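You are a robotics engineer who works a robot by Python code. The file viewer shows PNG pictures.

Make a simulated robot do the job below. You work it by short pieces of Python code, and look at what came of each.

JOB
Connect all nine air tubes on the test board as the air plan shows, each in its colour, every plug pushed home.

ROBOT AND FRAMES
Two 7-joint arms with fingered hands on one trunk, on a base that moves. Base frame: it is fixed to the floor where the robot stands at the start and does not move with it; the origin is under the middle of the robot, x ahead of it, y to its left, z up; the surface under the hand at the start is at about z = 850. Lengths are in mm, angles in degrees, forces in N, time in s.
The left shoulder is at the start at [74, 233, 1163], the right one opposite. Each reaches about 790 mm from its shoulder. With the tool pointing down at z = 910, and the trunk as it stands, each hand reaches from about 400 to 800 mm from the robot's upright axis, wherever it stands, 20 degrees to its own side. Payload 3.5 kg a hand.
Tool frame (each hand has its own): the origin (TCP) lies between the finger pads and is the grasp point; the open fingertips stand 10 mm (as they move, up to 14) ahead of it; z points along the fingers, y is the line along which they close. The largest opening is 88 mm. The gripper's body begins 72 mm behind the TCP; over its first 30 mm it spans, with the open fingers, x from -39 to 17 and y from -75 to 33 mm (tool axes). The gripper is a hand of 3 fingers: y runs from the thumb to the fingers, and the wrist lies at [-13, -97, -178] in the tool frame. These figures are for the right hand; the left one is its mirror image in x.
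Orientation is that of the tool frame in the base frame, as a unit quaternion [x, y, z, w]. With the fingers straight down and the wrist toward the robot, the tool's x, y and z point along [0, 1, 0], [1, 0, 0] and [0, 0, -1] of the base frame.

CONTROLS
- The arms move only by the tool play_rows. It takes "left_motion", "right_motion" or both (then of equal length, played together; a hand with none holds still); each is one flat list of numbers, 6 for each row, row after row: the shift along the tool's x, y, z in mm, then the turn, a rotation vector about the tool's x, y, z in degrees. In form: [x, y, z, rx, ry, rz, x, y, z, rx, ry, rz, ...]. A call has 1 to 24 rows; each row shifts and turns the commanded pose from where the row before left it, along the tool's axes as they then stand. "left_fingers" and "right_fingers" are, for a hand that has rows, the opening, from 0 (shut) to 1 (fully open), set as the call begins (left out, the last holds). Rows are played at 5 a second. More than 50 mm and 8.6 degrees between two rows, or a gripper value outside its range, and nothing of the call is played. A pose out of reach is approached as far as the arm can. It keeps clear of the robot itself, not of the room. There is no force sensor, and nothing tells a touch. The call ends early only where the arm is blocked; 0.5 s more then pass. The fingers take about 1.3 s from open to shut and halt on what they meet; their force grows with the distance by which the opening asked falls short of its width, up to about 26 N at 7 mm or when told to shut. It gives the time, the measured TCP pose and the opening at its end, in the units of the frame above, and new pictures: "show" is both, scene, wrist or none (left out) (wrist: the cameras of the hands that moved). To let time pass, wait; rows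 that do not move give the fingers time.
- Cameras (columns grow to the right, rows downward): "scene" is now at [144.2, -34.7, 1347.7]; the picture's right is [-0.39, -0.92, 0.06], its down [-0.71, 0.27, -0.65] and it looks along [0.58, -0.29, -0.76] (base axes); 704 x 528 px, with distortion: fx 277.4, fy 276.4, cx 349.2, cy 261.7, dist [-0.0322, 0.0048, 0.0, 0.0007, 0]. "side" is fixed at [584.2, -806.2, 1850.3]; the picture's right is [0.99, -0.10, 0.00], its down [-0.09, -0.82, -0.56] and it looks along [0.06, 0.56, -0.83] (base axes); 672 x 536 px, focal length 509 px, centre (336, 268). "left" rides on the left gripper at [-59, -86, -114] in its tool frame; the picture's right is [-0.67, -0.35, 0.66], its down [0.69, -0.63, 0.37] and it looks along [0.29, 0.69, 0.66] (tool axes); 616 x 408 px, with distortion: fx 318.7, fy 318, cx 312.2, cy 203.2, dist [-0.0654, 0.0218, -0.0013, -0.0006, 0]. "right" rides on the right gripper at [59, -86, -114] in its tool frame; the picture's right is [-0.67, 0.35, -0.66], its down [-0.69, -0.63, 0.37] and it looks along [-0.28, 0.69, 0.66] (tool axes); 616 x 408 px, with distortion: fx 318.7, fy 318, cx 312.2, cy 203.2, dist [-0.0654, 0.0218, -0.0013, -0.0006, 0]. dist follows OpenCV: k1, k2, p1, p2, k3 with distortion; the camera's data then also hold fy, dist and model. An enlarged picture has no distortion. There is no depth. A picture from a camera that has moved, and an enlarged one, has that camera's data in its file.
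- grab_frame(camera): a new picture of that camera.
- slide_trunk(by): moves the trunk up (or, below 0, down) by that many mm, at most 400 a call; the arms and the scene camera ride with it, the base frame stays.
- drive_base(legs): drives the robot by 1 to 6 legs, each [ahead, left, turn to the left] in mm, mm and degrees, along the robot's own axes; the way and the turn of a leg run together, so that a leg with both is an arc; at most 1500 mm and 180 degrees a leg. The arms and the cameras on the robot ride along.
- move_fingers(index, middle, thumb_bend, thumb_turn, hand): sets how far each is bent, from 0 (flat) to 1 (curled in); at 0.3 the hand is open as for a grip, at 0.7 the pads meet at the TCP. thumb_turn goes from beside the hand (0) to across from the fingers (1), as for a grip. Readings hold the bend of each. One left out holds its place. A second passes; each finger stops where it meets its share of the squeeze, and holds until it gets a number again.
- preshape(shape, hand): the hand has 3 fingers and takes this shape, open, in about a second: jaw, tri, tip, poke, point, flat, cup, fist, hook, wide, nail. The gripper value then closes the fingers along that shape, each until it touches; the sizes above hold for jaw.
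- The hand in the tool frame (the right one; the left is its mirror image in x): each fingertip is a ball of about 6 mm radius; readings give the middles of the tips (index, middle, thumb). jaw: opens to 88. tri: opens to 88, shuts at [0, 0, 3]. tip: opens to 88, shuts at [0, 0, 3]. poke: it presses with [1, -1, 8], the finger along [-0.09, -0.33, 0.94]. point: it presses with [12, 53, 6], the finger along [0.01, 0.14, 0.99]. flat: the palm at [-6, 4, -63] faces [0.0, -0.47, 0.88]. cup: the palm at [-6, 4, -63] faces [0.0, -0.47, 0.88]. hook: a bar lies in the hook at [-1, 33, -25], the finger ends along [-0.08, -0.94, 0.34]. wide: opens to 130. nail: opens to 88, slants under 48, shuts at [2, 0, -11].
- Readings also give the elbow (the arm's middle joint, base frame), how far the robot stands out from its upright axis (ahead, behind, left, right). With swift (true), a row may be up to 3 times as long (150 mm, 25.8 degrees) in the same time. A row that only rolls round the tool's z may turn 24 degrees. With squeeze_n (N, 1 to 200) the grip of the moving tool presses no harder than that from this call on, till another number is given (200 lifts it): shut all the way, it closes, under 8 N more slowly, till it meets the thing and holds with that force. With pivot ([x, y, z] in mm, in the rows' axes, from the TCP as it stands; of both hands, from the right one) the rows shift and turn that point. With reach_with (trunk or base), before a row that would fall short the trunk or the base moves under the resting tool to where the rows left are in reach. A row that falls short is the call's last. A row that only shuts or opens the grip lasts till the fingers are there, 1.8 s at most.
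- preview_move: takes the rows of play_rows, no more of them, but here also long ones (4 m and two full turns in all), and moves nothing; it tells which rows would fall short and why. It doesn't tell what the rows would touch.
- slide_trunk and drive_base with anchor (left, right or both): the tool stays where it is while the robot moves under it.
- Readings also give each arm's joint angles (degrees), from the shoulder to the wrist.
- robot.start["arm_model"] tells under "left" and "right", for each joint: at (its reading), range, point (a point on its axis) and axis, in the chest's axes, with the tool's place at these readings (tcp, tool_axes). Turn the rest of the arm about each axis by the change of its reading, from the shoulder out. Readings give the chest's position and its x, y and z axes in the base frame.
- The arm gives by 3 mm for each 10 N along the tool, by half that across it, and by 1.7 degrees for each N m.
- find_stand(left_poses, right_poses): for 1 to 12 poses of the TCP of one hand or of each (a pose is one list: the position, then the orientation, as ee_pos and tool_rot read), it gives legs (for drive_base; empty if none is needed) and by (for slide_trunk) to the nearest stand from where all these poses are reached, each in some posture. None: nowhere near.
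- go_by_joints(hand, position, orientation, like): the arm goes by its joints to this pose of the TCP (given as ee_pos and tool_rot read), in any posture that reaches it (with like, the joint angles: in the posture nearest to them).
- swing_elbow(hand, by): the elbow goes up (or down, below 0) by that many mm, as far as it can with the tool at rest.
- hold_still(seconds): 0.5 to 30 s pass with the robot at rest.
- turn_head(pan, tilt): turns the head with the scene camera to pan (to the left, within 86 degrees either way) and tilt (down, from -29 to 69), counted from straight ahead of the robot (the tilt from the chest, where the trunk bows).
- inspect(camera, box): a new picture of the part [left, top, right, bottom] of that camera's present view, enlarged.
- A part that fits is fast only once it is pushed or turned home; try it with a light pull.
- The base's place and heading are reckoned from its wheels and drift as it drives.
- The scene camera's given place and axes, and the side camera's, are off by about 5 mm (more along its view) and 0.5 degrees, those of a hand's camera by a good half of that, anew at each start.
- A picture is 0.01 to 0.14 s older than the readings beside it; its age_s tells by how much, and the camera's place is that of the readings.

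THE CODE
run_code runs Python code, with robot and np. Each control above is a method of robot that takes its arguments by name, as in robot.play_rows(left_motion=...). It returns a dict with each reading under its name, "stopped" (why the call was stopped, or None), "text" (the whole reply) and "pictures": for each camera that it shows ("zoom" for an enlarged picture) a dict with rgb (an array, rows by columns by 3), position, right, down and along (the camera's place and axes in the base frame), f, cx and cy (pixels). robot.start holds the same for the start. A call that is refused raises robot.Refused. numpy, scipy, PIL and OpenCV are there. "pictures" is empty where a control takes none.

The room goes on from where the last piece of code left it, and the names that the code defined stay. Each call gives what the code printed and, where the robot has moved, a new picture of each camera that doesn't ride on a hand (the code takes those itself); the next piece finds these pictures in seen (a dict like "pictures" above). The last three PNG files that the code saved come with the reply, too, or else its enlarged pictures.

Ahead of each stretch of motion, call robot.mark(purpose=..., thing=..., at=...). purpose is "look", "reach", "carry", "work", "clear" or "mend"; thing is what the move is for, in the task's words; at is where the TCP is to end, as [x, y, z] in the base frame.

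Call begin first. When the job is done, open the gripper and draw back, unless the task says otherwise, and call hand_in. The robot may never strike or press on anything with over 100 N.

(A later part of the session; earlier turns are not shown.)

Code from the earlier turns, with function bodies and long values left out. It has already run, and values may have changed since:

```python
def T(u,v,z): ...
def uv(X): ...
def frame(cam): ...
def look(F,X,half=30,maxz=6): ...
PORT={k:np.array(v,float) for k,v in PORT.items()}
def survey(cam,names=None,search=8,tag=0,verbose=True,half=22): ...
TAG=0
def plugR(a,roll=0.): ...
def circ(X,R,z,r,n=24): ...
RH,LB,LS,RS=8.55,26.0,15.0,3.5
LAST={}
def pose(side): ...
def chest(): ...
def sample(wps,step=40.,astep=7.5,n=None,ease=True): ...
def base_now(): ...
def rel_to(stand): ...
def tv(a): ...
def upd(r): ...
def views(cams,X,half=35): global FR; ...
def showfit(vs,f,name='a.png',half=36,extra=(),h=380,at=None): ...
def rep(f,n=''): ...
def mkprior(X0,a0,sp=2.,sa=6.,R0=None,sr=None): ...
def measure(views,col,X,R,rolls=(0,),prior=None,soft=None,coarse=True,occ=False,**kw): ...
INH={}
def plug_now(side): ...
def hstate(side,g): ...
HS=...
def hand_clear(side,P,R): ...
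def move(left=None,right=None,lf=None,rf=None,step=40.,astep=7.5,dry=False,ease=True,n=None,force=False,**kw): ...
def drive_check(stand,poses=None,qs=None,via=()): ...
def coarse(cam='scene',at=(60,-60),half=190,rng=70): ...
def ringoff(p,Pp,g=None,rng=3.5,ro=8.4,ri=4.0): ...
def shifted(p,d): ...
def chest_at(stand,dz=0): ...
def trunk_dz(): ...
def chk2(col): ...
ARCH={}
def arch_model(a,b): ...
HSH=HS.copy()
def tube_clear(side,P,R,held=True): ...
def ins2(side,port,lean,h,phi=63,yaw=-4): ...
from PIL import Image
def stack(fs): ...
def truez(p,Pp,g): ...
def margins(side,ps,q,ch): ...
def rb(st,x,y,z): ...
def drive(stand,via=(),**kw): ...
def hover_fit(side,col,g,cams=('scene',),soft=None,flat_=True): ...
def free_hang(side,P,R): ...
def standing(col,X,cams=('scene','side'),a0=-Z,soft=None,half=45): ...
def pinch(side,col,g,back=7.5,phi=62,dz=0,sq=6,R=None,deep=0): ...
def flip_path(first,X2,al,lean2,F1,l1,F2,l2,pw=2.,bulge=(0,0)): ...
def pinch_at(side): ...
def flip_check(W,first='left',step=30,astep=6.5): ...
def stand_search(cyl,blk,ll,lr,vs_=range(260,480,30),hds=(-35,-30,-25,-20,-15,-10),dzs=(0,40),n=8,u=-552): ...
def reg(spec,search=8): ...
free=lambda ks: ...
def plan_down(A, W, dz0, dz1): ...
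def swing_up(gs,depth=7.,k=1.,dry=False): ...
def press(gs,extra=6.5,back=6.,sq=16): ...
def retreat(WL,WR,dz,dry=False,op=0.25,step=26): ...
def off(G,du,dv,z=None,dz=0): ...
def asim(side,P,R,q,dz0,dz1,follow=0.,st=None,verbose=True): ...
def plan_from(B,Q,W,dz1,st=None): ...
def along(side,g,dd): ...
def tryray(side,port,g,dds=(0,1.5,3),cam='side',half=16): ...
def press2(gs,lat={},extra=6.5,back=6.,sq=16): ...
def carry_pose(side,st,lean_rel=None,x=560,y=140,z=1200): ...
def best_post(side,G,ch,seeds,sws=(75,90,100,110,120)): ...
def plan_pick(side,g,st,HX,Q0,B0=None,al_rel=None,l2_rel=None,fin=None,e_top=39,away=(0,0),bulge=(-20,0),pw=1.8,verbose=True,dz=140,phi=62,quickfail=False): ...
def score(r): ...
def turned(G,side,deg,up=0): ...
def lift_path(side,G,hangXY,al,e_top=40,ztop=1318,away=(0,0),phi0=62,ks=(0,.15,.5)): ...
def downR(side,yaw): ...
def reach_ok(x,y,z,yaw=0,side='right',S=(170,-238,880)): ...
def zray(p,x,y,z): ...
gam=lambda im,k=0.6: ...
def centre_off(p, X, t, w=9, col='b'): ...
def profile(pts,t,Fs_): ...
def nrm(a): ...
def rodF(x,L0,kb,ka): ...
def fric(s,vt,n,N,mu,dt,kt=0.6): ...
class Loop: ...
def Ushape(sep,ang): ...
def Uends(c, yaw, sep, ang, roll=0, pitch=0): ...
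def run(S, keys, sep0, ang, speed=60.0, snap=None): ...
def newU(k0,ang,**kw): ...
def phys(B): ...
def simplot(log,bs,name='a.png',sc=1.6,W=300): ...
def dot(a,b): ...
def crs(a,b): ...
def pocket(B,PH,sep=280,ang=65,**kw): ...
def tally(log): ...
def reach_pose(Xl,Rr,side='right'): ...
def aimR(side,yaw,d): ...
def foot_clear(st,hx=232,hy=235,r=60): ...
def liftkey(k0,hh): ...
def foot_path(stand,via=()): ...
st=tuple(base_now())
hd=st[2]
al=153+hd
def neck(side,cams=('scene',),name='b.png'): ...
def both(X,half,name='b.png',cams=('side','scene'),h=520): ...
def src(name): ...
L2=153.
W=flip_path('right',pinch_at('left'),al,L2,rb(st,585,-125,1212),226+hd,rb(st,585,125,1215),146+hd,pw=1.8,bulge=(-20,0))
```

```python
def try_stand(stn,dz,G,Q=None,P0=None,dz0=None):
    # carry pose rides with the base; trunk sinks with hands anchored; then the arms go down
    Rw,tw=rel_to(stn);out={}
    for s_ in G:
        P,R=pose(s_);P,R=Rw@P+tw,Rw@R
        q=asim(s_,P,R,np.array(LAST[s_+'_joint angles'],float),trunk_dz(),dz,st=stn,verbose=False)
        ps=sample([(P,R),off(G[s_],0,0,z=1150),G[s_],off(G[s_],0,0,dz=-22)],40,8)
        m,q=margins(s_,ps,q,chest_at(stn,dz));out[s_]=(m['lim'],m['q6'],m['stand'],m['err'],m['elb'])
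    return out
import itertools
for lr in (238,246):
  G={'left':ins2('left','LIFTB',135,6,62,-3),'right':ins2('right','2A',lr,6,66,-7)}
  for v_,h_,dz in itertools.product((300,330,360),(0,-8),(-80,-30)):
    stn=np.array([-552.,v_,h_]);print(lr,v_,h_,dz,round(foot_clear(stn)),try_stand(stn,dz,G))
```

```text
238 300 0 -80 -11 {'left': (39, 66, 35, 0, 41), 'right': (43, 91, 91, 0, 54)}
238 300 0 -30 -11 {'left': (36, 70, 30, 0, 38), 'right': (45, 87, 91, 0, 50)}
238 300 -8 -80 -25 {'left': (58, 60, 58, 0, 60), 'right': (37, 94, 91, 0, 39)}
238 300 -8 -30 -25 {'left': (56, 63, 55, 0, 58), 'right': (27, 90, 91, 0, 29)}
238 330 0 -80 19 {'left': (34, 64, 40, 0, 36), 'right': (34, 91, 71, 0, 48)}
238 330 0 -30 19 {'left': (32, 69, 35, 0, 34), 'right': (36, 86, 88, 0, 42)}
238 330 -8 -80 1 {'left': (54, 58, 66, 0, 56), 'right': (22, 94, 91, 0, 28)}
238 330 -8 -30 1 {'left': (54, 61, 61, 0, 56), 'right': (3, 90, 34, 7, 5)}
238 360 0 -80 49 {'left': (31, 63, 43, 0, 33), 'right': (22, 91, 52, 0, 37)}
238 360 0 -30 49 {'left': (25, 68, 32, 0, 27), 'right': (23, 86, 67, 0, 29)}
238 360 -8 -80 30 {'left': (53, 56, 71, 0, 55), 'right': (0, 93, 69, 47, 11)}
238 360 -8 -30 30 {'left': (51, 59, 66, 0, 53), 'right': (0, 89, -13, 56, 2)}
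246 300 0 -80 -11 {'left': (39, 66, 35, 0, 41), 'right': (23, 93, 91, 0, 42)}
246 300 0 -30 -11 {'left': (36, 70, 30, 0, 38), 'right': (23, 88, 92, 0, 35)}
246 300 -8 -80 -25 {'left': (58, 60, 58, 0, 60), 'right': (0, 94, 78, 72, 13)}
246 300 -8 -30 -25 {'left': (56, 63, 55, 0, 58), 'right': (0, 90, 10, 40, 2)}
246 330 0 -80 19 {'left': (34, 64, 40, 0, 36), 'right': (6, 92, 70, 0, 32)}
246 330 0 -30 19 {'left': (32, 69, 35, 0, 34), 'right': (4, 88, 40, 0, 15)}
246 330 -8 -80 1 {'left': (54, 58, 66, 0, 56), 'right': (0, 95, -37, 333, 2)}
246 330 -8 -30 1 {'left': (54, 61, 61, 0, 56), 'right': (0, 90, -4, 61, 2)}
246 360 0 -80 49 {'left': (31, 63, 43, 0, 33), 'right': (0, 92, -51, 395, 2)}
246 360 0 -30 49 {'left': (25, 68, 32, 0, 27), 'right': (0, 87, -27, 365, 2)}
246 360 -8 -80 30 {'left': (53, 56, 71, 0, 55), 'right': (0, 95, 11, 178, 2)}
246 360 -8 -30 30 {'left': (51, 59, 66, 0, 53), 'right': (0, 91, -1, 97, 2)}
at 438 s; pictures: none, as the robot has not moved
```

```python
for lr,ll in ((241,140),(244,140),(244,146)):
  G={'left':ins2('left','LIFTB',ll,6,62,-3),'right':ins2('right','2A',lr,6,66,-7)}
  print(lr,hand_clear('right',*off(G['right'],0,0,dz=-19)),tube_clear('right',*off(G['right'],0,0,dz=-19)))
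  for v_,h_,dz in itertools.product((335,345),(1,3,5),(-80,-110)):
    stn=np.array([-552.,v_,h_]);print(lr,ll,v_,h_,dz,round(foot_clear(stn)),try_stand(stn,dz,G))
```

```text
241 board 8 (part 0) stand 124 {'P': (64, 10), '1A': (25, 15), '1B': (32, 9), '2B': (7, 8)}
241 140 335 1 -80 27 {'left': (41, 56, 45, 0, 43), 'right': (24, 91, 60, 0, 41)}
241 140 335 1 -110 27 {'left': (39, 56, 42, 0, 41), 'right': (21, 94, 47, 0, 39)}
241 140 335 3 -80 33 {'left': (36, 58, 38, 0, 38), 'right': (27, 91, 48, 0, 46)}
241 140 335 3 -110 33 {'left': (35, 57, 33, 0, 37), 'right': (25, 94, 35, 0, 44)}
241 140 335 5 -80 38 {'left': (27, 60, 29, 0, 29), 'right': (28, 90, 38, 0, 47)}
241 140 335 5 -110 38 {'left': (24, 59, 24, 0, 26), 'right': (24, 94, 25, 0, 45)}
241 140 345 1 -80 37 {'left': (41, 56, 46, 0, 43), 'right': (21, 91, 54, 0, 38)}
241 140 345 1 -110 37 {'left': (39, 55, 43, 0, 41), 'right': (17, 94, 40, 0, 36)}
241 140 345 3 -80 43 {'left': (32, 58, 39, 0, 34), 'right': (22, 91, 43, 0, 42)}
241 140 345 3 -110 43 {'left': (30, 57, 35, 0, 32), 'right': (19, 94, 29, 0, 41)}
241 140 345 5 -80 48 {'left': (26, 60, 30, 0, 28), 'right': (25, 90, 34, 0, 45)}
241 140 345 5 -110 48 {'left': (23, 58, 23, 0, 25), 'right': (21, 94, 18, 0, 43)}
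244 board 8 (part 9) stand 125 {'P': (65, 10), '1A': (26, 15), '1B': (33, 9), '2B': (8, 9)}
244 140 335 1 -80 27 {'left': (41, 56, 45, 0, 43), 'right': (13, 91, 60, 0, 35)}
244 140 335 1 -110 27 {'left': (39, 56, 42, 0, 41), 'right': (8, 95, 46, 0, 33)}
244 140 335 3 -80 33 {'left': (36, 58, 38, 0, 38), 'right': (18, 91, 48, 0, 41)}
244 140 335 3 -110 33 {'left': (35, 57, 33, 0, 37), 'right': (15, 94, 35, 0, 38)}
244 140 335 5 -80 38 {'left': (27, 60, 29, 0, 29), 'right': (19, 90, 38, 0, 43)}
244 140 335 5 -110 38 {'left': (24, 59, 24, 0, 26), 'right': (15, 94, 24, 0, 40)}
244 140 345 1 -80 37 {'left': (41, 56, 46, 0, 43), 'right': (8, 91, 53, 0, 32)}
244 140 345 1 -110 37 {'left': (39, 55, 43, 0, 41), 'right': (2, 95, 40, 0, 29)}
244 140 345 3 -80 43 {'left': (32, 58, 39, 0, 34), 'right': (10, 91, 43, 0, 37)}
244 140 345 3 -110 43 {'left': (30, 57, 35, 0, 32), 'right': (6, 95, 29, 0, 36)}
244 140 345 5 -80 48 {'left': (26, 60, 30, 0, 28), 'right': (15, 90, 33, 0, 40)}
244 140 345 5 -110 48 {'left': (23, 58, 23, 0, 25), 'right': (10, 94, 17, 0, 37)}
244 board 8 (part 9) stand 125 {'P': (65, 10), '1A': (26, 15), '1B': (33, 9), '2B': (8, 9)}
244 146 335 1 -80 27 {'left': (50, 47, 46, 0, 52), 'right': (13, 91, 60, 0, 35)}
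244 146 335 1 -110 27 {'left': (48, 47, 47, 0, 50), 'right': (8, 95, 46, 0, 33)}
244 146 335 3 -80 33 {'left': (46, 48, 40, 0, 48), 'right': (18, 91, 48, 0, 41)}
244 146 335 3 -110 33 {'left': (45, 48, 41, 0, 47), 'right': (15, 94, 35, 0, 38)}
244 146 335 5 -80 38 {'left': (40, 50, 34, 0, 42), 'right': (19, 90, 38, 0, 43)}
244 146 335 5 -110 38 {'left': (38, 49, 36, 0, 40), 'right': (15, 94, 24, 0, 40)}
244 146 345 1 -80 37 {'left': (49, 46, 47, 0, 51), 'right': (8, 91, 53, 0, 32)}
244 146 345 1 -110 37 {'left': (47, 46, 48, 0, 49), 'right': (2, 95, 40, 0, 29)}
244 146 345 3 -80 43 {'left': (43, 48, 41, 0, 45), 'right': (10, 91, 43, 0, 37)}
244 146 345 3 -110 43 {'left': (41, 47, 43, 0, 43), 'right': (6, 95, 29, 0, 36)}
244 146 345 5 -80 48 {'left': (39, 49, 35, 0, 41), 'right': (15, 90, 33, 0, 40)}
244 146 345 5 -110 48 {'left': (37, 49, 36, 0, 39), 'right': (10, 94, 17, 0, 37)}
at 438 s; pictures: none, as the robot has not moved
```

```python
st=np.array([-552.,337.,3.])
via=[(-685,-260,3),(-690,200,3),(-650,320,3)]
print(foot_path(st,via));drive_check(st,via=via)
for s_ in ('left','right'):
    X,Rp=plug_now(s_);print(s_,uv(X+Rp[:,2]*26))
print({k_:ARCH[k_][:,2].max().round() for k_ in ARCH})
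```

```text
[61, 49, 45, 32]
drive [[-3.0, 115.0, -8.0], [-19.0, 113.0, -8.0], [19.0, 460.0, 0.0], [46.0, 118.0, 0.0], [99.0, 12.0, 0.0]] stand/board/lowest {'left': (92, 286, 1196), 'right': (80, 264, 1192)}
left [-113.23 -161.1  1167.44]
right [ -23.23 -403.4  1163.96]
{('P', 'SUP'): np.float64(1107.0), ('1A', 'STOPA'): np.float64(1109.0), ('1B', 'STOPB'): np.float64(1087.0), ('2B', 'LIFTA'): np.float64(1089.0)}
at 438 s; pictures: none, as the robot has not moved
```

```python
Rw,tw=rel_to(st)
robot.mark(purpose='carry',thing='blue tube (2A - LIFT B)',at=(Rw@pose('left')[0]+tw).tolist())
drive(st,via=via)
print(LAST.get('head'),[k_ for k_ in LAST if 'head' in k_])
```

```text
t 445.9 base [-545.56  348.46    2.74] L [  35.68  497.98 1212.5 ] R [  50.46  263.54 1208.9 ]
None ['robot x, y, heading', 'head pan, tilt']
at 446 s; pictures: scene, side
```

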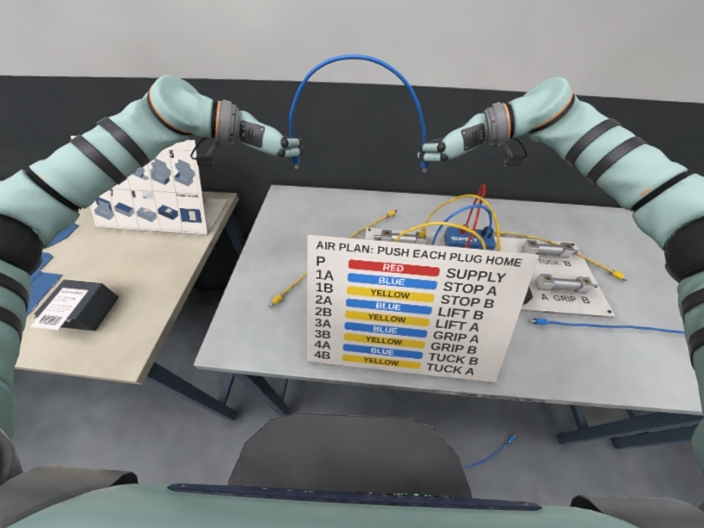

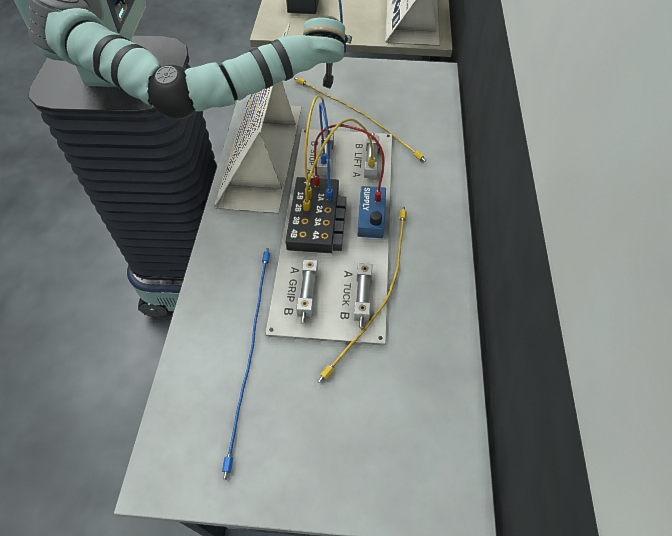

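```python
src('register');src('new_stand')
coarse('scene',at=(60,-20),half=300,rng=45)
o_=reg({'scene':['GRIPA','GRIPB','TUCKA','TUCKB','LIFTB']})
print(base_now())
```

```text
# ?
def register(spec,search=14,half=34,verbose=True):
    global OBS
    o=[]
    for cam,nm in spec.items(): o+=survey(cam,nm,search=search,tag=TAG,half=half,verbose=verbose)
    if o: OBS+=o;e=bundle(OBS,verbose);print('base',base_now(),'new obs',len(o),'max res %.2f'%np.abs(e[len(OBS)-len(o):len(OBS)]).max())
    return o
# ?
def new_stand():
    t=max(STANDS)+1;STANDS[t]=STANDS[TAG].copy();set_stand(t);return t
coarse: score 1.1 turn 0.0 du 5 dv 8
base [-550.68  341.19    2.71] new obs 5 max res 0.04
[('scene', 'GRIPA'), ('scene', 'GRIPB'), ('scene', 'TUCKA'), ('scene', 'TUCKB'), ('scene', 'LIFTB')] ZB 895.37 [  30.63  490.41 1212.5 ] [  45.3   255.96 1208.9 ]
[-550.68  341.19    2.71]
at 446 s; pictures: 1708_zoom.png, 1709_zoom.png, 1710_zoom.png
```

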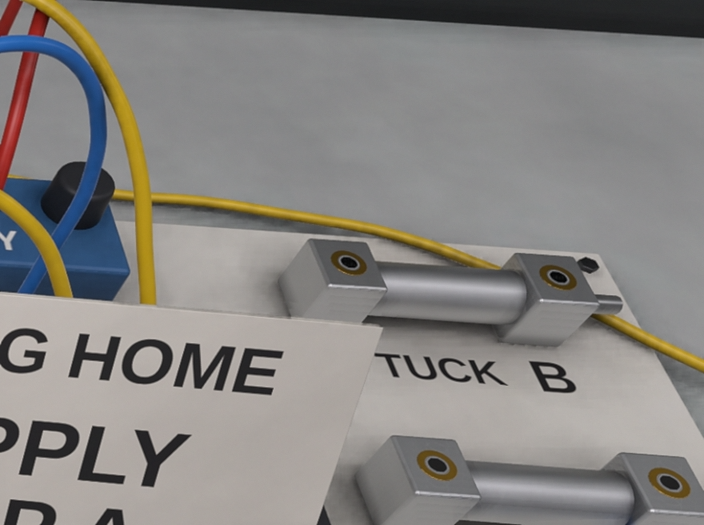

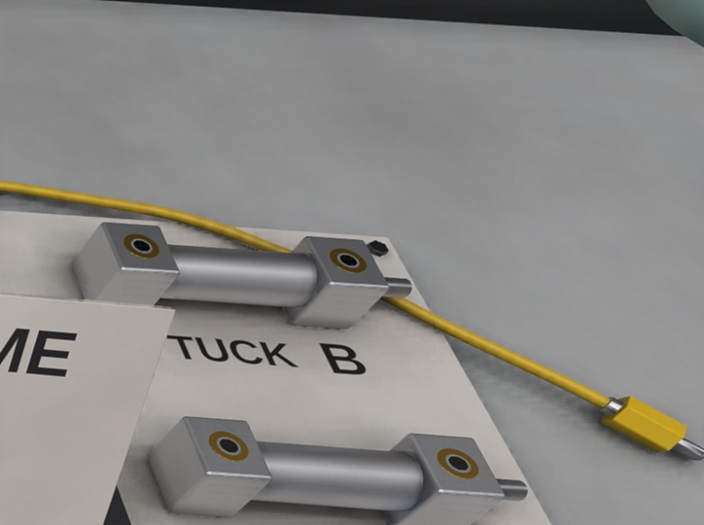

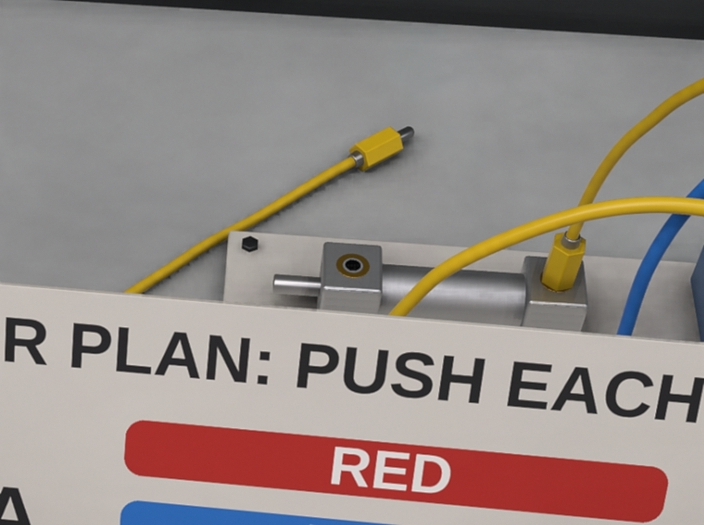

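```python
A_=arch_model('2A','LIFTB');del ARCH['2A','LIFTB']
print('top',A_[:,2].max())
def cross_info(A_):
    from scipy.interpolate import interp1d
    An=interp1d(np.arange(len(A_)),A_,axis=0)(np.linspace(0,len(A_)-1,300))
    for k_ in ARCH:
        Bn=interp1d(np.arange(len(ARCH[k_])),ARCH[k_],axis=0)(np.linspace(0,len(ARCH[k_])-1,300))
        D=np.linalg.norm(An[:,None,:2]-Bn[None,:,:2],axis=2);i,j=np.unravel_index(D.argmin(),D.shape)
        D3=np.linalg.norm(An[:,None]-Bn[None],axis=2)
        print(k_,'plan dist %.0f'%D.min(),'new',An[i].round(),'old',Bn[j].round(),'3D min %.0f'%D3.min())
cross_info(A_)
st=base_now();dz1=-70
Bp={s_:pose(s_) for s_ in ('left','right')}
Q={s_:asim(s_,*Bp[s_],np.array(LAST[s_+'_joint angles'],float),trunk_dz(),dz1) for s_ in Bp}
GL=ins2('left','LIFTB',144,6,62,-3);GR=ins2('right','2A',243,6,66,-7)
print(uv(GL[0]),uv(GR[0]))
WD={'left':[off(GL,-20,70,z=1170),off(GL,0,10,z=1060),off(GL,0,0,dz=30),GL],'right':[off(GR,25,40,z=1180),off(GR,12,-35,z=1090),off(GR,3,-8,dz=35),GR]}
PS=plan_from(Bp,Q,WD,dz1)
```

```text
top 1064.941106221788
('P', 'SUP') plan dist 0 new [  50.   86. 1047.] old [  51.   86. 1104.] 3D min 50
('1A', 'STOPA') plan dist 9 new [  36.   48. 1014.] old [  28.   51. 1019.] 3D min 9
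('1B', 'STOPB') plan dist 63 new [ 33.  38. 999.] old [-26.  60. 908.] 3D min 64
('2B', 'LIFTA') plan dist 0 new [  61.  115. 1059.] old [  61.  114. 1087.] 3D min 16
asim left stand 139 err 0.0 lim 59 body 274 [ 99.  67. -43.  83. -70.  74.  57.]
asim right stand 44 err 0.0 lim 59 body 262 [103.  62. -48.  70. -63.  87.  37.]
[131.01 279.79 945.7 ] [ 28.97  31.11 949.16]
left down {'lim': 47, 'q6': 51, 'q6max': 74, 'stand': 51, 'body': 211, 'err': 0, 'elb': 55} [ 84.  24. -51.  55. -74.  51.  39.] board 24 (part 14) stand 154
   tubes {'P': (189, 9), '1A': (110, 7), '1B': (56, 6), '2B': (76, 10)}
right down {'lim': 0, 'q6': 90, 'q6max': 164, 'stand': -43, 'body': 216, 'err': 398, 'elb': 2} [  97.   45. -147.    8. -109.  164. -172.] board 5 (part 9) stand 124
   tubes {'P': (31, 18), '1A': (24, 10), '1B': (33, 9), '2B': (8, 9)}
apart 197 rows 20
at 446 s; pictures: none, as the robot has not moved
```

```python
def at_lean(side,port,lean,h,phi,yaw,du=0,dv=0): return off(ins2(side,port,lean,h,phi,yaw),du,dv)
WD={'left':[off(GL,-25,90,z=1175),off(GL,0,15,z=1070),off(GL,0,0,dz=30),GL],
    'right':[at_lean('right','2A',229,240,65,-5,10,70),at_lean('right','2A',234,140,66,-6,4,-3),at_lean('right','2A',241,36,66,-7,1,0),GR]}
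PS=plan_from(Bp,Q,WD,dz1)
for i in range(0,len(PS['left'])):
    Xs=[PS[s_][i][0]+PS[s_][i][1]@INH[s_][0] for s_ in PS];print(i,uv(Xs[0]).round(),uv(Xs[1]).round(),'chord %.0f'%np.linalg.norm(Xs[0]-Xs[1]),min(tube_clear('right',*PS['right'][i]).values()))
```

```text
left down {'lim': 47, 'q6': 51, 'q6max': 74, 'stand': 52, 'body': 211, 'err': 0, 'elb': 55} [ 84.  24. -51.  55. -74.  51.  39.] board 24 (part 14) stand 154
   tubes {'P': (189, 9), '1A': (110, 7), '1B': (56, 6), '2B': (76, 10)}
right down {'lim': 35, 'q6': 88, 'q6max': 129, 'stand': 48, 'body': 269, 'err': 0, 'elb': 48} [ 68.  69. -55.  48. -66. 129. -36.] board 5 (part 9) stand 124
   tubes {'P': (25, 18), '1A': (18, 15), '1B': (33, 9), '2B': (3, 9)}
apart 197 rows 18
0 [  32.  488. 1193.] [  42.  232. 1189.] chord 256 (85, 0)
1 [  46.  468. 1191.] [  41.  208. 1188.] chord 260 (82, 18)
2 [  60.  448. 1187.] [  40.  184. 1185.] chord 265 (68, 18)
3 [  72.  429. 1181.] [  40.  160. 1182.] chord 271 (55, 18)
4 [  84.  409. 1173.] [  39.  136. 1176.] chord 278 (45, 18)
5 [  95.  390. 1164.] [  38.  112. 1170.] chord 284 (38, 18)
6 [ 103.  370. 1152.] [  36.   89. 1161.] chord 289 (30, 18)
7 [ 109.  353. 1137.] [  35.   69. 1148.] chord 294 (25, 18)
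8 [ 115.  337. 1120.] [  34.   51. 1130.] chord 298 (27, 18)
9 [ 119.  324. 1100.] [  33.   36. 1111.] chord 301 (26, 18)
10 [ 123.  312. 1079.] [  31.   25. 1089.] chord 302 (28, 18)
11 [ 125.  303. 1057.] [  30.   19. 1065.] chord 300 (26, 17)
12 [ 126.  297. 1034.] [  29.   19. 1040.] chord 294 (15, 15)
13 [ 126.  292. 1011.] [  29.   20. 1015.] chord 289 (7, 9)
14 [126. 288. 987.] [ 28.  21. 991.] chord 285 (3, 9)
15 [126. 286. 963.] [ 28.  21. 966.] chord 283 (5, 9)
16 [126. 286. 939.] [ 27.  22. 941.] chord 283 (7, 9)
17 [126. 286. 927.] [ 26.  22. 929.] chord 283 (8, 9)
at 446 s; pictures: none, as the robot has not moved
```

```python
WD={'left':[off(GL,-25,90,z=1175),off(GL,0,15,z=1080),off(GL,0,2,dz=55)],
    'right':[at_lean('right','2A',229,240,65,-5,10,70),at_lean('right','2A',235,150,66,-6,10,-3),at_lean('right','2A',241,61,66,-7,8,-1)]}
PS=plan_from(Bp,Q,WD,dz1)
robot.mark(purpose='carry',thing='blue tube (2A - LIFT B)',at=GL[0].tolist())
upd(robot.slide_trunk(by=dz1-trunk_dz(),anchor='both'));print(trunk_dz(),uv(pose('left')[0]),uv(pose('right')[0]),LAST['left_joint angles'],LAST['right_joint angles'])
PS=move(left=WD['left'],right=WD['right'],step=25,astep=6,dry=True)
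```

```text
left down {'lim': 50, 'q6': 53, 'q6max': 74, 'stand': 50, 'body': 210, 'err': 0, 'elb': 55} [ 89.  27. -52.  57. -75.  53.  44.] board 78 (part 14) stand 148
   tubes {'P': (192, 9), '1A': (111, 7), '1B': (61, 6), '2B': (81, 10)}
right down {'lim': 35, 'q6': 88, 'q6max': 129, 'stand': 48, 'body': 269, 'err': 0, 'elb': 50} [ 73.  71. -53.  50. -65. 128. -28.] board 56 (part 0) stand 136
   tubes {'P': (25, 18), '1A': (15, 15), '1B': (41, 9), '2B': (9, 9)}
apart 197 rows 16
-70.0 [  29.97  490.1  1213.6 ] [  43.12  256.34 1210.2 ] [100.0, 69.0, -42.9, 85.9, -69.9, 73.0, 59.6] [103.4, 64.9, -47.9, 74.8, -62.0, 85.2, 39.7]
sim left rows 16 stand 57 table 129 board 100 lim 52 body 213 err 0.1 dq 4 (part 14) q [ 92.  29. -53.  61. -75.  52.  49.] sw 74
sim right rows 16 stand 51 table 116 board 77 lim 38 body 273 err 0.2 dq 6 (part 0) q [ 73.  75. -51.  54. -62. 126. -24.] sw 78
arms apart 196
at 450 s; pictures: scene, side
```

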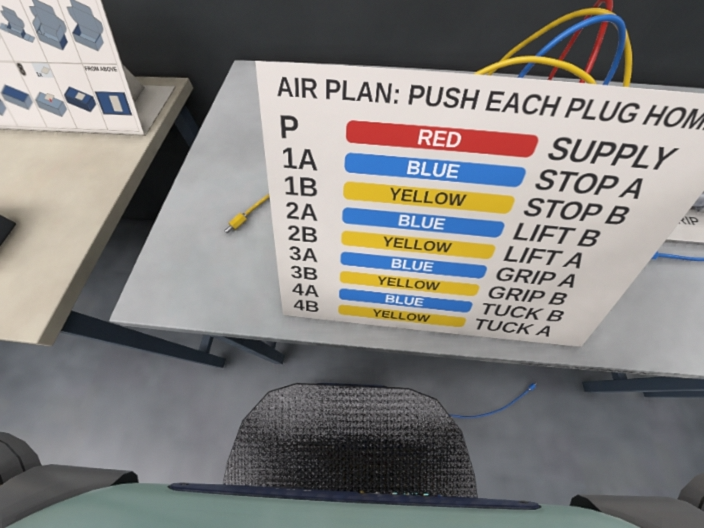

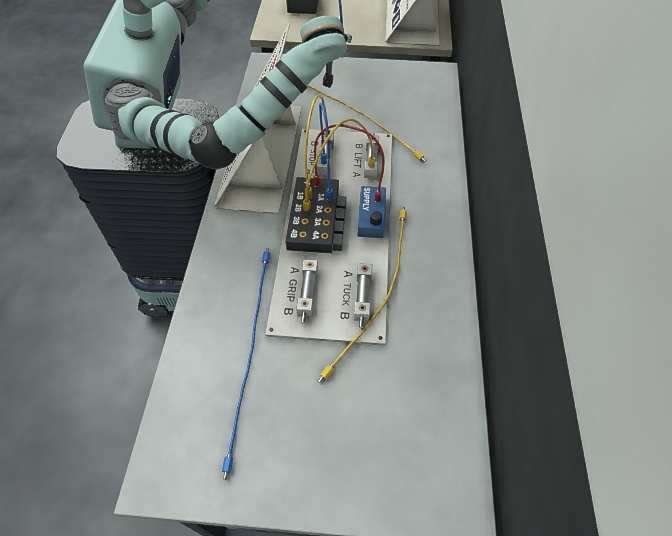

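```python
move(left=WD['left'],right=WD['right'],step=25,astep=6)
gs=chk2('b')
p_=look(frame('side'),T(60,130,1000),230);Image.fromarray(np.asarray(p_['rgb'])).save('b.png')
```

```text
left t 454.1 at [ 133.51  282.57 1000.5 ] miss [ 2.59  0.39 -0.2 ] 0.09 deg grip 1.2 q [ 92  30 -53  62 -75  52  49] elbow [-162.  629. 1044.]
right t 454.1 at [  38.82   30.95 1004.2 ] miss [1.58 0.72 0.04] 0.39 deg grip 1.0 q [ 72  75 -49  56 -62 124 -22] elbow [-245. -125. 1063.]
left a [0.02, -0.04, -1.0]  centre [-20.55  -4.79   0.17] phi 59.7 yaw -1.8 off-flat 19 tips in plug [[-3.1, 8.4, -20.1], [1.5, -5.4, -22.5]] inl 1.00 n 29
right a [-0.01, -0.09, -1.0]  centre [22.75 -5.21 -2.35] phi 70.8 yaw -8.8 off-flat 4 tips in plug [[-0.1, -7.2, -22.1], [-1.3, 8.3, -22.6]] inl 0.60 n 30
at 454 s; pictures: scene, side, a.png, b.png
```

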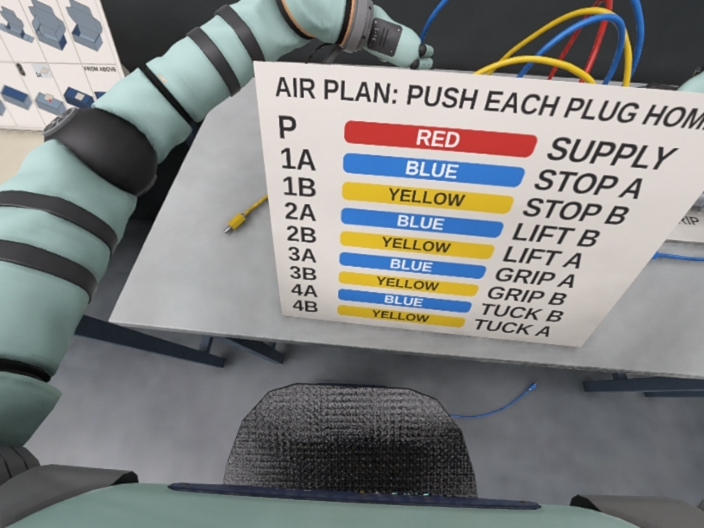

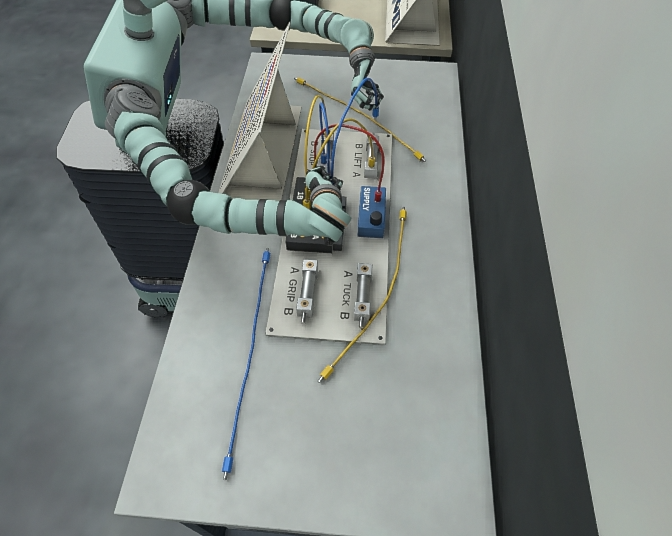

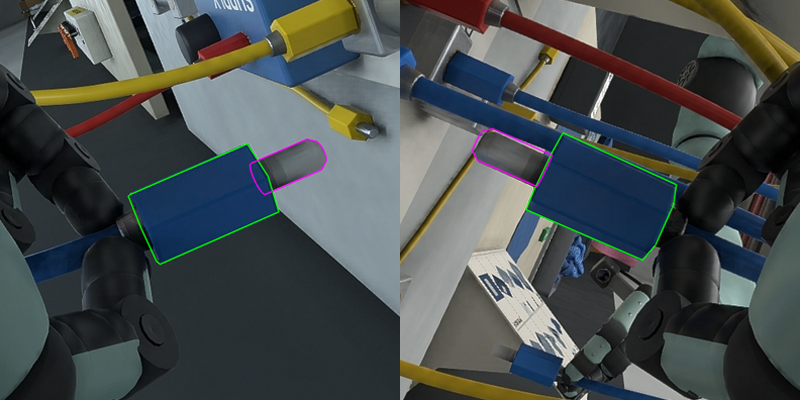

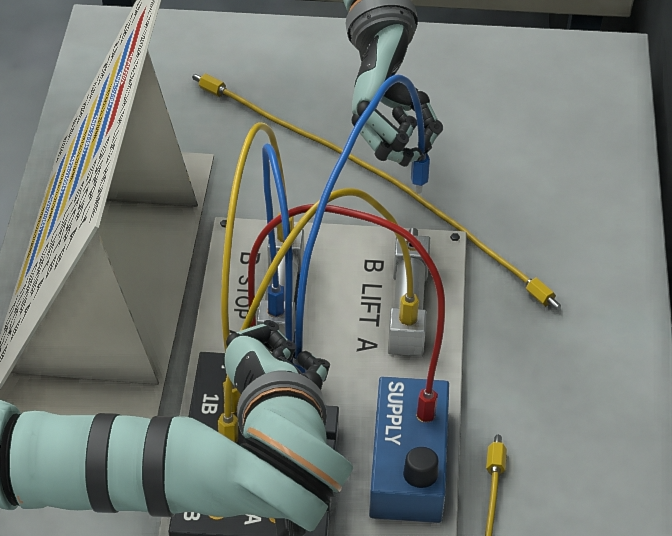

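```python
gs=chk2('b')
for phi,yaw,lean in ((66,-7,243),(68,-8,243),(69,-8,245),(69,-8,247),(70,-8,249)):
    GR=ins2('right','2A',lean,6,phi,yaw);Gs=off(GR,0,0,dz=-19)
    m,q=margins('right',sample([pose('right'),GR,Gs],15,4),LAST['right_joint angles'],chest())
    print(phi,yaw,lean,hand_clear('right',*Gs),tube_clear('right',*Gs),m,uv(Gs[0]+Gs[1]@HS[0,:3]).round())
for c in ('left','right'): Image.fromarray(gam(frame(c)['rgb'],.7)).save(c+'.png')
```

```text
left a [0.02, -0.04, -1.0]  centre [-20.55  -4.85   0.11] phi 59.6 yaw -1.7 off-flat 19 tips in plug [[-3.1, 8.6, -20.0], [1.6, -5.2, -22.4]] inl 1.00 n 29
right a [-0.01, -0.22, -0.98]  centre [24.31 -7.78 -5.43] phi 77.1 yaw -12.7 off-flat 17 tips in plug [[-5.2, -6.0, -23.7], [5.3, 5.3, -23.2]] inl 0.62 n 40
66 -7 243 board 10 (part 7) stand 118 {'P': (55, 10), '1A': (17, 15), '1B': (24, 9), '2B': (2, 7)} {'lim': 40, 'q6': 122, 'q6max': 124, 'stand': 96, 'body': 299, 'err': 0, 'elb': 56} [  41. -127.  911.]
68 -8 243 board 8 (part 0) stand 119 {'P': (57, 10), '1A': (18, 15), '1B': (26, 9), '2B': (3, 7)} {'lim': 39, 'q6': 123, 'q6max': 125, 'stand': 95, 'body': 299, 'err': 0, 'elb': 55} [  40. -129.  906.]
69 -8 245 board 9 (part 9) stand 120 {'P': (59, 15), '1A': (20, 15), '1B': (27, 9), '2B': (5, 8)} {'lim': 36, 'q6': 125, 'q6max': 128, 'stand': 89, 'body': 297, 'err': 0, 'elb': 52} [  46. -128.  904.]
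69 -8 247 board 9 (part 9) stand 121 {'P': (59, 15), '1A': (21, 15), '1B': (28, 9), '2B': (6, 8)} {'lim': 31, 'q6': 126, 'q6max': 133, 'stand': 83, 'body': 295, 'err': 0, 'elb': 49} [  51. -128.  904.]
70 -8 249 board 8 (part 9) stand 122 {'P': (61, 15), '1A': (23, 15), '1B': (30, 9), '2B': (7, 9)} {'lim': 25, 'q6': 127, 'q6max': 139, 'stand': 77, 'body': 292, 'err': 0, 'elb': 46} [  56. -127.  902.]
at 454 s; pictures: a.png, left.png, right.png
```

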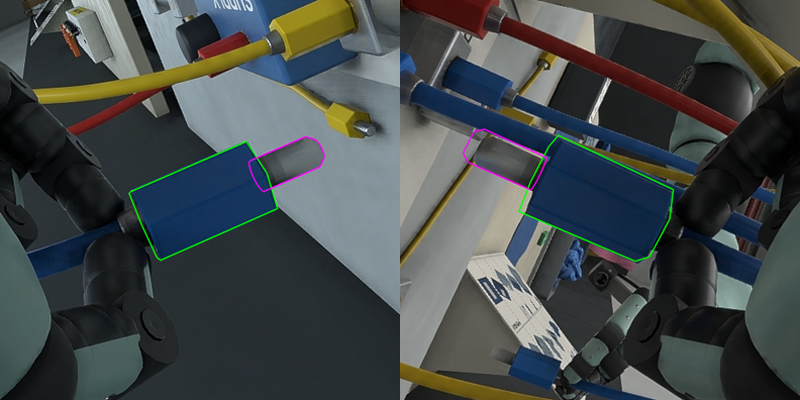

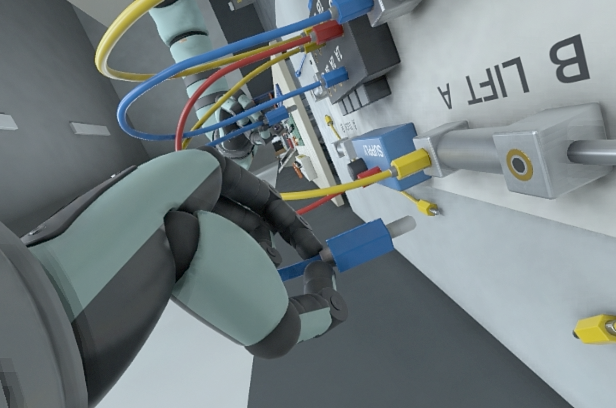

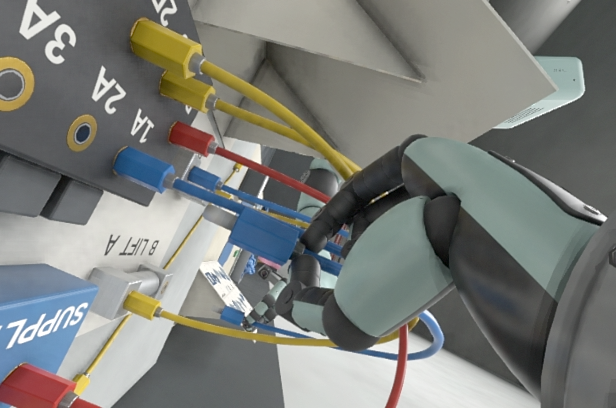

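```python
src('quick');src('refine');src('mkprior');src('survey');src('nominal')
def inh_from(side,c,phi,yaw,roll=0):
    k=np.cos(np.radians(yaw));a=np.array([(1 if side=='right' else -1)*np.sin(np.radians(phi))*k,np.sin(np.radians(yaw)),np.cos(np.radians(phi))*k]);return np.array(c,float),plugR(a,roll)
INH['right']=inh_from('right',[22.15,-5.03,-0.62],69.2,-7.9)
X,Rp=plug_now('right');vs=views(['right'],X,30)
g=measure(vs,'b',X,Rp,rolls=(0,10,20,30,40,50),prior=mkprior(X,Rp[:,2],1.5,5),coarse=False);rep(g);hstate('right',g)
vs2=[dict(vs[0],rgb=gam(vs[0]['rgb'],.55))];showfit(vs2,g,h=600,half=30)
```

```text
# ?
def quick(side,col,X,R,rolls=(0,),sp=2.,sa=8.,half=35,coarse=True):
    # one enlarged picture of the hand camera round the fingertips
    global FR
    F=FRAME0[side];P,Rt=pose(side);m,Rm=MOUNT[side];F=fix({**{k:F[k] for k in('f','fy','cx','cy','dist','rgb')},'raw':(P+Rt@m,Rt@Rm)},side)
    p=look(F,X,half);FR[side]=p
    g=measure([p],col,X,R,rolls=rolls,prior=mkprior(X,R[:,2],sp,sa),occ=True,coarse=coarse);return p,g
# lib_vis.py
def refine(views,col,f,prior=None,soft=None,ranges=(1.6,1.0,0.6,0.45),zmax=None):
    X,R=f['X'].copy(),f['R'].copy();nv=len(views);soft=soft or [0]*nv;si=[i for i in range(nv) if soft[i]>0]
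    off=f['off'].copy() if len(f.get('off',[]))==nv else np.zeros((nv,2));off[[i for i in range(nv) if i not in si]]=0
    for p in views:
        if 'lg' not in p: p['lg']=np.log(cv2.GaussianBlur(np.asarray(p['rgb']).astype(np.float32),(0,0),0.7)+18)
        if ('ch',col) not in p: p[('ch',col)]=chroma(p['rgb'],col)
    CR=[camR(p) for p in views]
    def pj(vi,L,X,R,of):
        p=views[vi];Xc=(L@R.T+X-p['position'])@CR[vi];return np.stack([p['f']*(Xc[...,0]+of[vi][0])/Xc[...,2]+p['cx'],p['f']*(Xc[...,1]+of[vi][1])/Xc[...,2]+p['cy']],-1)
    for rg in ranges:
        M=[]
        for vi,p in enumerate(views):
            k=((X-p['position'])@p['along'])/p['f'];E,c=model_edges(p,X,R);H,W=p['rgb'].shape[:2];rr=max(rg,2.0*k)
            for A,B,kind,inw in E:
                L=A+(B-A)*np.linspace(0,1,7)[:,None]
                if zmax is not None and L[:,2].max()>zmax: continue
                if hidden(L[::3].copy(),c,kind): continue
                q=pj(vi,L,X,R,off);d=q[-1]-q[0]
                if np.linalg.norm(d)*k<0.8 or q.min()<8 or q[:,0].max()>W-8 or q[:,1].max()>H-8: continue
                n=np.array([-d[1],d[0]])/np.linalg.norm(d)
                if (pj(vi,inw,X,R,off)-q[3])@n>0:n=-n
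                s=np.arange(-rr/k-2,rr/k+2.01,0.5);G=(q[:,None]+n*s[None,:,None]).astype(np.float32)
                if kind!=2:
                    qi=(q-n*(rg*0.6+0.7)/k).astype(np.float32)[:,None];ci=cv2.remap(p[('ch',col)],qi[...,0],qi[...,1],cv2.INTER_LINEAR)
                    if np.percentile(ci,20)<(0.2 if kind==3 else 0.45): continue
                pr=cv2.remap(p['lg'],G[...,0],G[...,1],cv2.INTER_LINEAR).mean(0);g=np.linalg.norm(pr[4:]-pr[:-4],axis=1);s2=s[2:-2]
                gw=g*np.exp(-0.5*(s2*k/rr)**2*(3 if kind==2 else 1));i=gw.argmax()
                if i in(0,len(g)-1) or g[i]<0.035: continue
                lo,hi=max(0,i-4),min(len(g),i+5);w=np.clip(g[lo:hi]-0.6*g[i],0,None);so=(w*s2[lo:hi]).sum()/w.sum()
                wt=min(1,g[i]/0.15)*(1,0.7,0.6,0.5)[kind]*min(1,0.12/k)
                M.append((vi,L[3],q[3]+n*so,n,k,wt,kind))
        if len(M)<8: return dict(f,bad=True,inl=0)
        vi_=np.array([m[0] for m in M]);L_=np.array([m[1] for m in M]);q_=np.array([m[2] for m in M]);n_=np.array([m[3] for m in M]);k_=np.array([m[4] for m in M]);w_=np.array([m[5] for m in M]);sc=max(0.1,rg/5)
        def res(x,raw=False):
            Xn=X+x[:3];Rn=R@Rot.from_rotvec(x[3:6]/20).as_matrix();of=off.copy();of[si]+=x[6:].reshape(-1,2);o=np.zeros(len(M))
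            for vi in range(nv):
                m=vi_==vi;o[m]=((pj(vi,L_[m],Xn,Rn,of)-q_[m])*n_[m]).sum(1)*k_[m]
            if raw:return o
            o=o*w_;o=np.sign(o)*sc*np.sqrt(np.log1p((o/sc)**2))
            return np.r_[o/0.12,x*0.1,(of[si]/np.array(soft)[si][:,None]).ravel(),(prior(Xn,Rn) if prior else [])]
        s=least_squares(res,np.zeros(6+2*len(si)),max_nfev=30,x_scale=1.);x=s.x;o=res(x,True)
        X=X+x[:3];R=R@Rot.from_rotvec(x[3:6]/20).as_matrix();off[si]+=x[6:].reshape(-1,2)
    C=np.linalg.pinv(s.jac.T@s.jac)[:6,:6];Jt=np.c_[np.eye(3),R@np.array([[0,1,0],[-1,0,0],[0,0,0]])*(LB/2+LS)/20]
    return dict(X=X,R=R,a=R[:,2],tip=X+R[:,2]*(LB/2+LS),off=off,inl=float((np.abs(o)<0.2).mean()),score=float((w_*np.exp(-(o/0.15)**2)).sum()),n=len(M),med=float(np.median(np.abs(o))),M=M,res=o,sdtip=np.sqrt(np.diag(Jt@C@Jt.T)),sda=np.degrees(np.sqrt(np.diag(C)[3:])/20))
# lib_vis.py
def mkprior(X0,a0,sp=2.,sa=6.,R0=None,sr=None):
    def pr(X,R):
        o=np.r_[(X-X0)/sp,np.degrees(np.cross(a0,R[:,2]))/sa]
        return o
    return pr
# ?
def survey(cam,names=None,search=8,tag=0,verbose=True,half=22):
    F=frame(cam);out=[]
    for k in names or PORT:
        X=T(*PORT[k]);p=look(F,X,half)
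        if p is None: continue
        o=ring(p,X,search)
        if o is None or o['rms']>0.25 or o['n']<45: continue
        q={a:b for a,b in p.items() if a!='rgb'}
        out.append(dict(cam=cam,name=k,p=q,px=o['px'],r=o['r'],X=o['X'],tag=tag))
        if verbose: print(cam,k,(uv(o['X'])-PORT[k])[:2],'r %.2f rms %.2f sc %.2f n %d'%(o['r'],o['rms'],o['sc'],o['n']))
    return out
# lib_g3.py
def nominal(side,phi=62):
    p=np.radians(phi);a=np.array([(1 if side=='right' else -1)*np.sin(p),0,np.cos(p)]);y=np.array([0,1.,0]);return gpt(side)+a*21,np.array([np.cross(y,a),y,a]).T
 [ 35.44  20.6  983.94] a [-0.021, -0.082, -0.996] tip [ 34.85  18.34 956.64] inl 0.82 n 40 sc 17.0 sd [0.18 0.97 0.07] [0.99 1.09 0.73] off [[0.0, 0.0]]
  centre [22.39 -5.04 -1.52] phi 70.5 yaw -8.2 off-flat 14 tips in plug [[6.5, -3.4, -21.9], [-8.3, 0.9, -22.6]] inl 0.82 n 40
at 454 s; pictures: a.png
```

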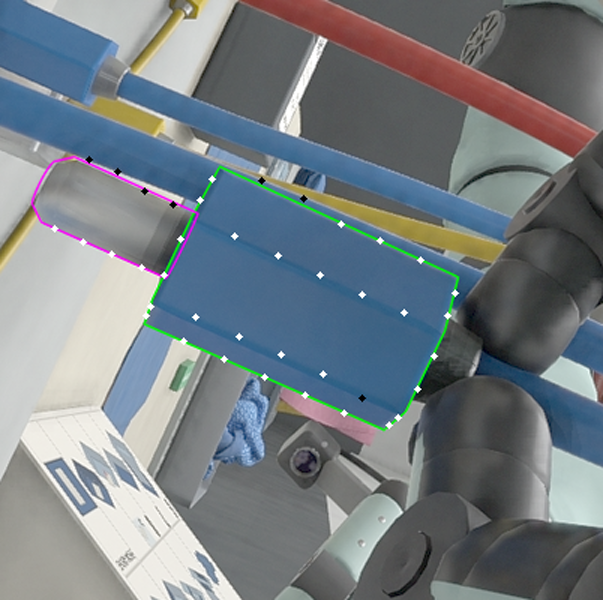

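```python
o1=survey('right',['2A','3A','3B','4A'],search=8,tag=TAG);o2=survey('left',['LIFTB'],search=8,tag=TAG)
print([(uv(x_['X'])-PORT[x_['name']]).round(2) for x_ in o1+o2])
```

```text
right 2A [-0.45 -0.4 ] r 8.42 rms 0.03 sc 0.91 n 72
right 3A [-0.51 -0.39] r 8.39 rms 0.03 sc 0.69 n 47
left LIFTB [ 2.48 -2.87] r 8.54 rms 0.03 sc 0.88 n 72
[array([-0.45, -0.4 ,  0.  ]), array([-0.51, -0.39,  0.  ]), array([ 2.48, -2.87,  0.  ])]
at 454 s; pictures: 1726_zoom.png, 1727_zoom.png, 1729_zoom.png
```

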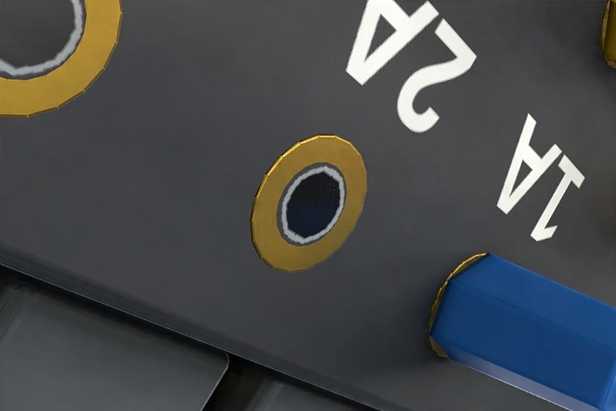

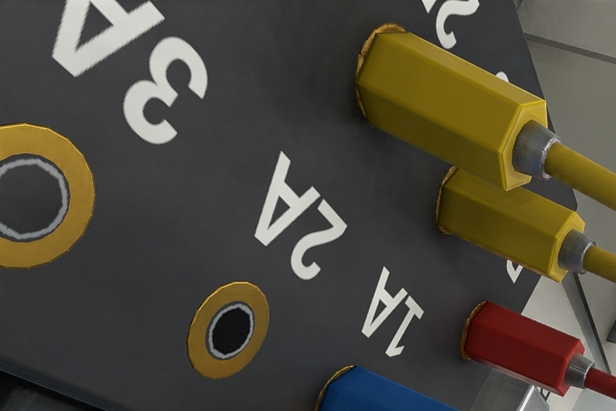

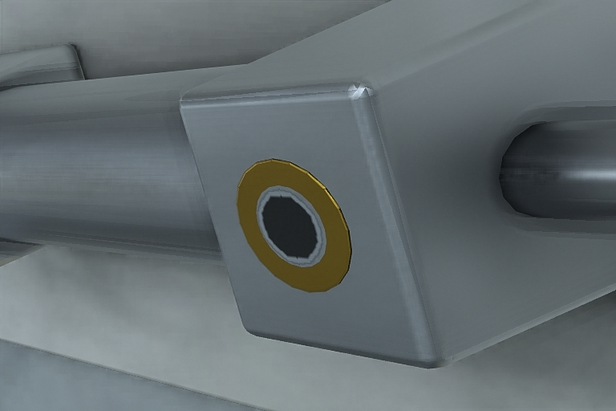

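```python
GR=ins2('right','2A',246,6,69,-8);GL=off(ins2('left','LIFTB',144,6,61,-2),0,-1)
Gs=off(GR,0,0,dz=-19);print(hand_clear('right',*Gs),tube_clear('right',*Gs),hand_clear('left',*off(GL,0,0,dz=-19)))
move(left=[GL],right=[off(GR,4,0,dz=25),GR],step=16,astep=4)
def rel2(side,col,port,cams=(),half=32,sp=1.5,sa=6,rolls=(0,20,40),minsc=0.5,coarse=False):
    X,Rp=plug_now(side);Pp=T(*PORT[port]);at=(X+Pp)/2
    vs=views([side]+list(cams),at,half)
    g=measure([vs[0]],col,X,Rp,rolls=rolls,prior=mkprior(X,Rp[:,2],sp,sa),occ=True,coarse=coarse);ws=[];soft=[];d0=np.zeros(3)
    for i,p in enumerate(vs):
        o=ringoff(p,Pp,g);ok=o is not None and o[1]>minsc;print('  ring',p['cam'],None if o is None else (o[0].round(2),round(float(o[1]),2)))
        ws.append(shifted(p,o[0]) if ok else p);soft.append(0.15 if ok else 1.0)
        if i==0 and ok: d0=ws[0]['position']-p['position']
    soft[0]=0 if soft[0]<1 else soft[0]
    g=measure(ws,col,g['X']+d0,g['R'],prior=mkprior(X+d0,Rp[:,2],sp,sa),soft=soft,coarse=False)
    rep(g);hstate(side,dict(g,X=g['X']-d0));g['d']=g['tip']-Pp;print('tip - port',tv(g['d']),'gap %.1f'%((g['X']+g['a']*LB/2-Pp)[2]),'reading error',tv(d0))
    showfit([dict(w,rgb=gam(w['rgb'],.6)) for w in ws],g,h=450,extra=[circ(Pp,np.eye(3),0,8.4),circ(Pp,np.eye(3),0,4)],at=at,half=half);return g
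gl,gr=stack([lambda:rel2('left','b','LIFTB',['side'],coarse=True),lambda:rel2('right','b','2A')])
```

```text
board 8 (part 9) stand 127 {'P': (68, 15), '1A': (27, 16), '1B': (36, 9), '2B': (8, 9)} board 26 (part 14) stand 155
left t 455.6 at [128.4  276.94 944.9 ] miss [-1.7   0.8  -0.04] 0.13 deg grip 1.3 q [ 87  28 -54  61 -75  49  46] elbow [-164.  624. 1018.]
right t 455.6 at [ 28.92  30.16 950.1 ] miss [0.31 0.03 0.48] 0.34 deg grip 1.0 q [ 68  71 -52  50 -66 134 -38] elbow [-238. -116. 1037.]
  ring left (array([-1.38,  0.79]), 0.91)
  ring side (array([0.12, 0.28]), 0.38)
 [123.03 286.09 924.81] a [0.02, 0.05, -0.999] tip [123.58 287.45 897.45] inl 0.82 n 51 sc 17.8 sd [0.18 0.65 0.13] [1.08 0.65 1.04] off [[0.0, 0.0], [-0.1, 0.3]]
  centre [-20.63  -5.17   0.54] phi 61.8 yaw -5.0 off-flat 19 tips in plug [[-3.9, 7.2, -20.8], [1.0, -6.6, -22.3]] inl 0.82 n 51
tip - port [-1.42  1.45  4.09] gap 18.5 reading error [-0.17  0.03 -1.58]
  ring right (array([0.72, 0.33]), 0.84)
 [ 26.46  20.75 928.33] a [-0.02, -0.042, -0.999] tip [ 25.91  19.6  900.96] inl 0.82 n 40 sc 14.2 sd [0.12 1.04 0.11] [0.99 1.13 0.96] off [[0.0, 0.0]]
  centre [22.54 -5.09 -1.7 ] phi 71.9 yaw -8.2 off-flat 16 tips in plug [[6.4, -3.8, -22.0], [-8.0, -0.1, -22.0]] inl 0.82 n 40
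tip - port [-0.09 -0.4   5.59] gap 20.0 reading error [-0.03  0.1  -0.79]
at 456 s; pictures: scene, side, a.png
```

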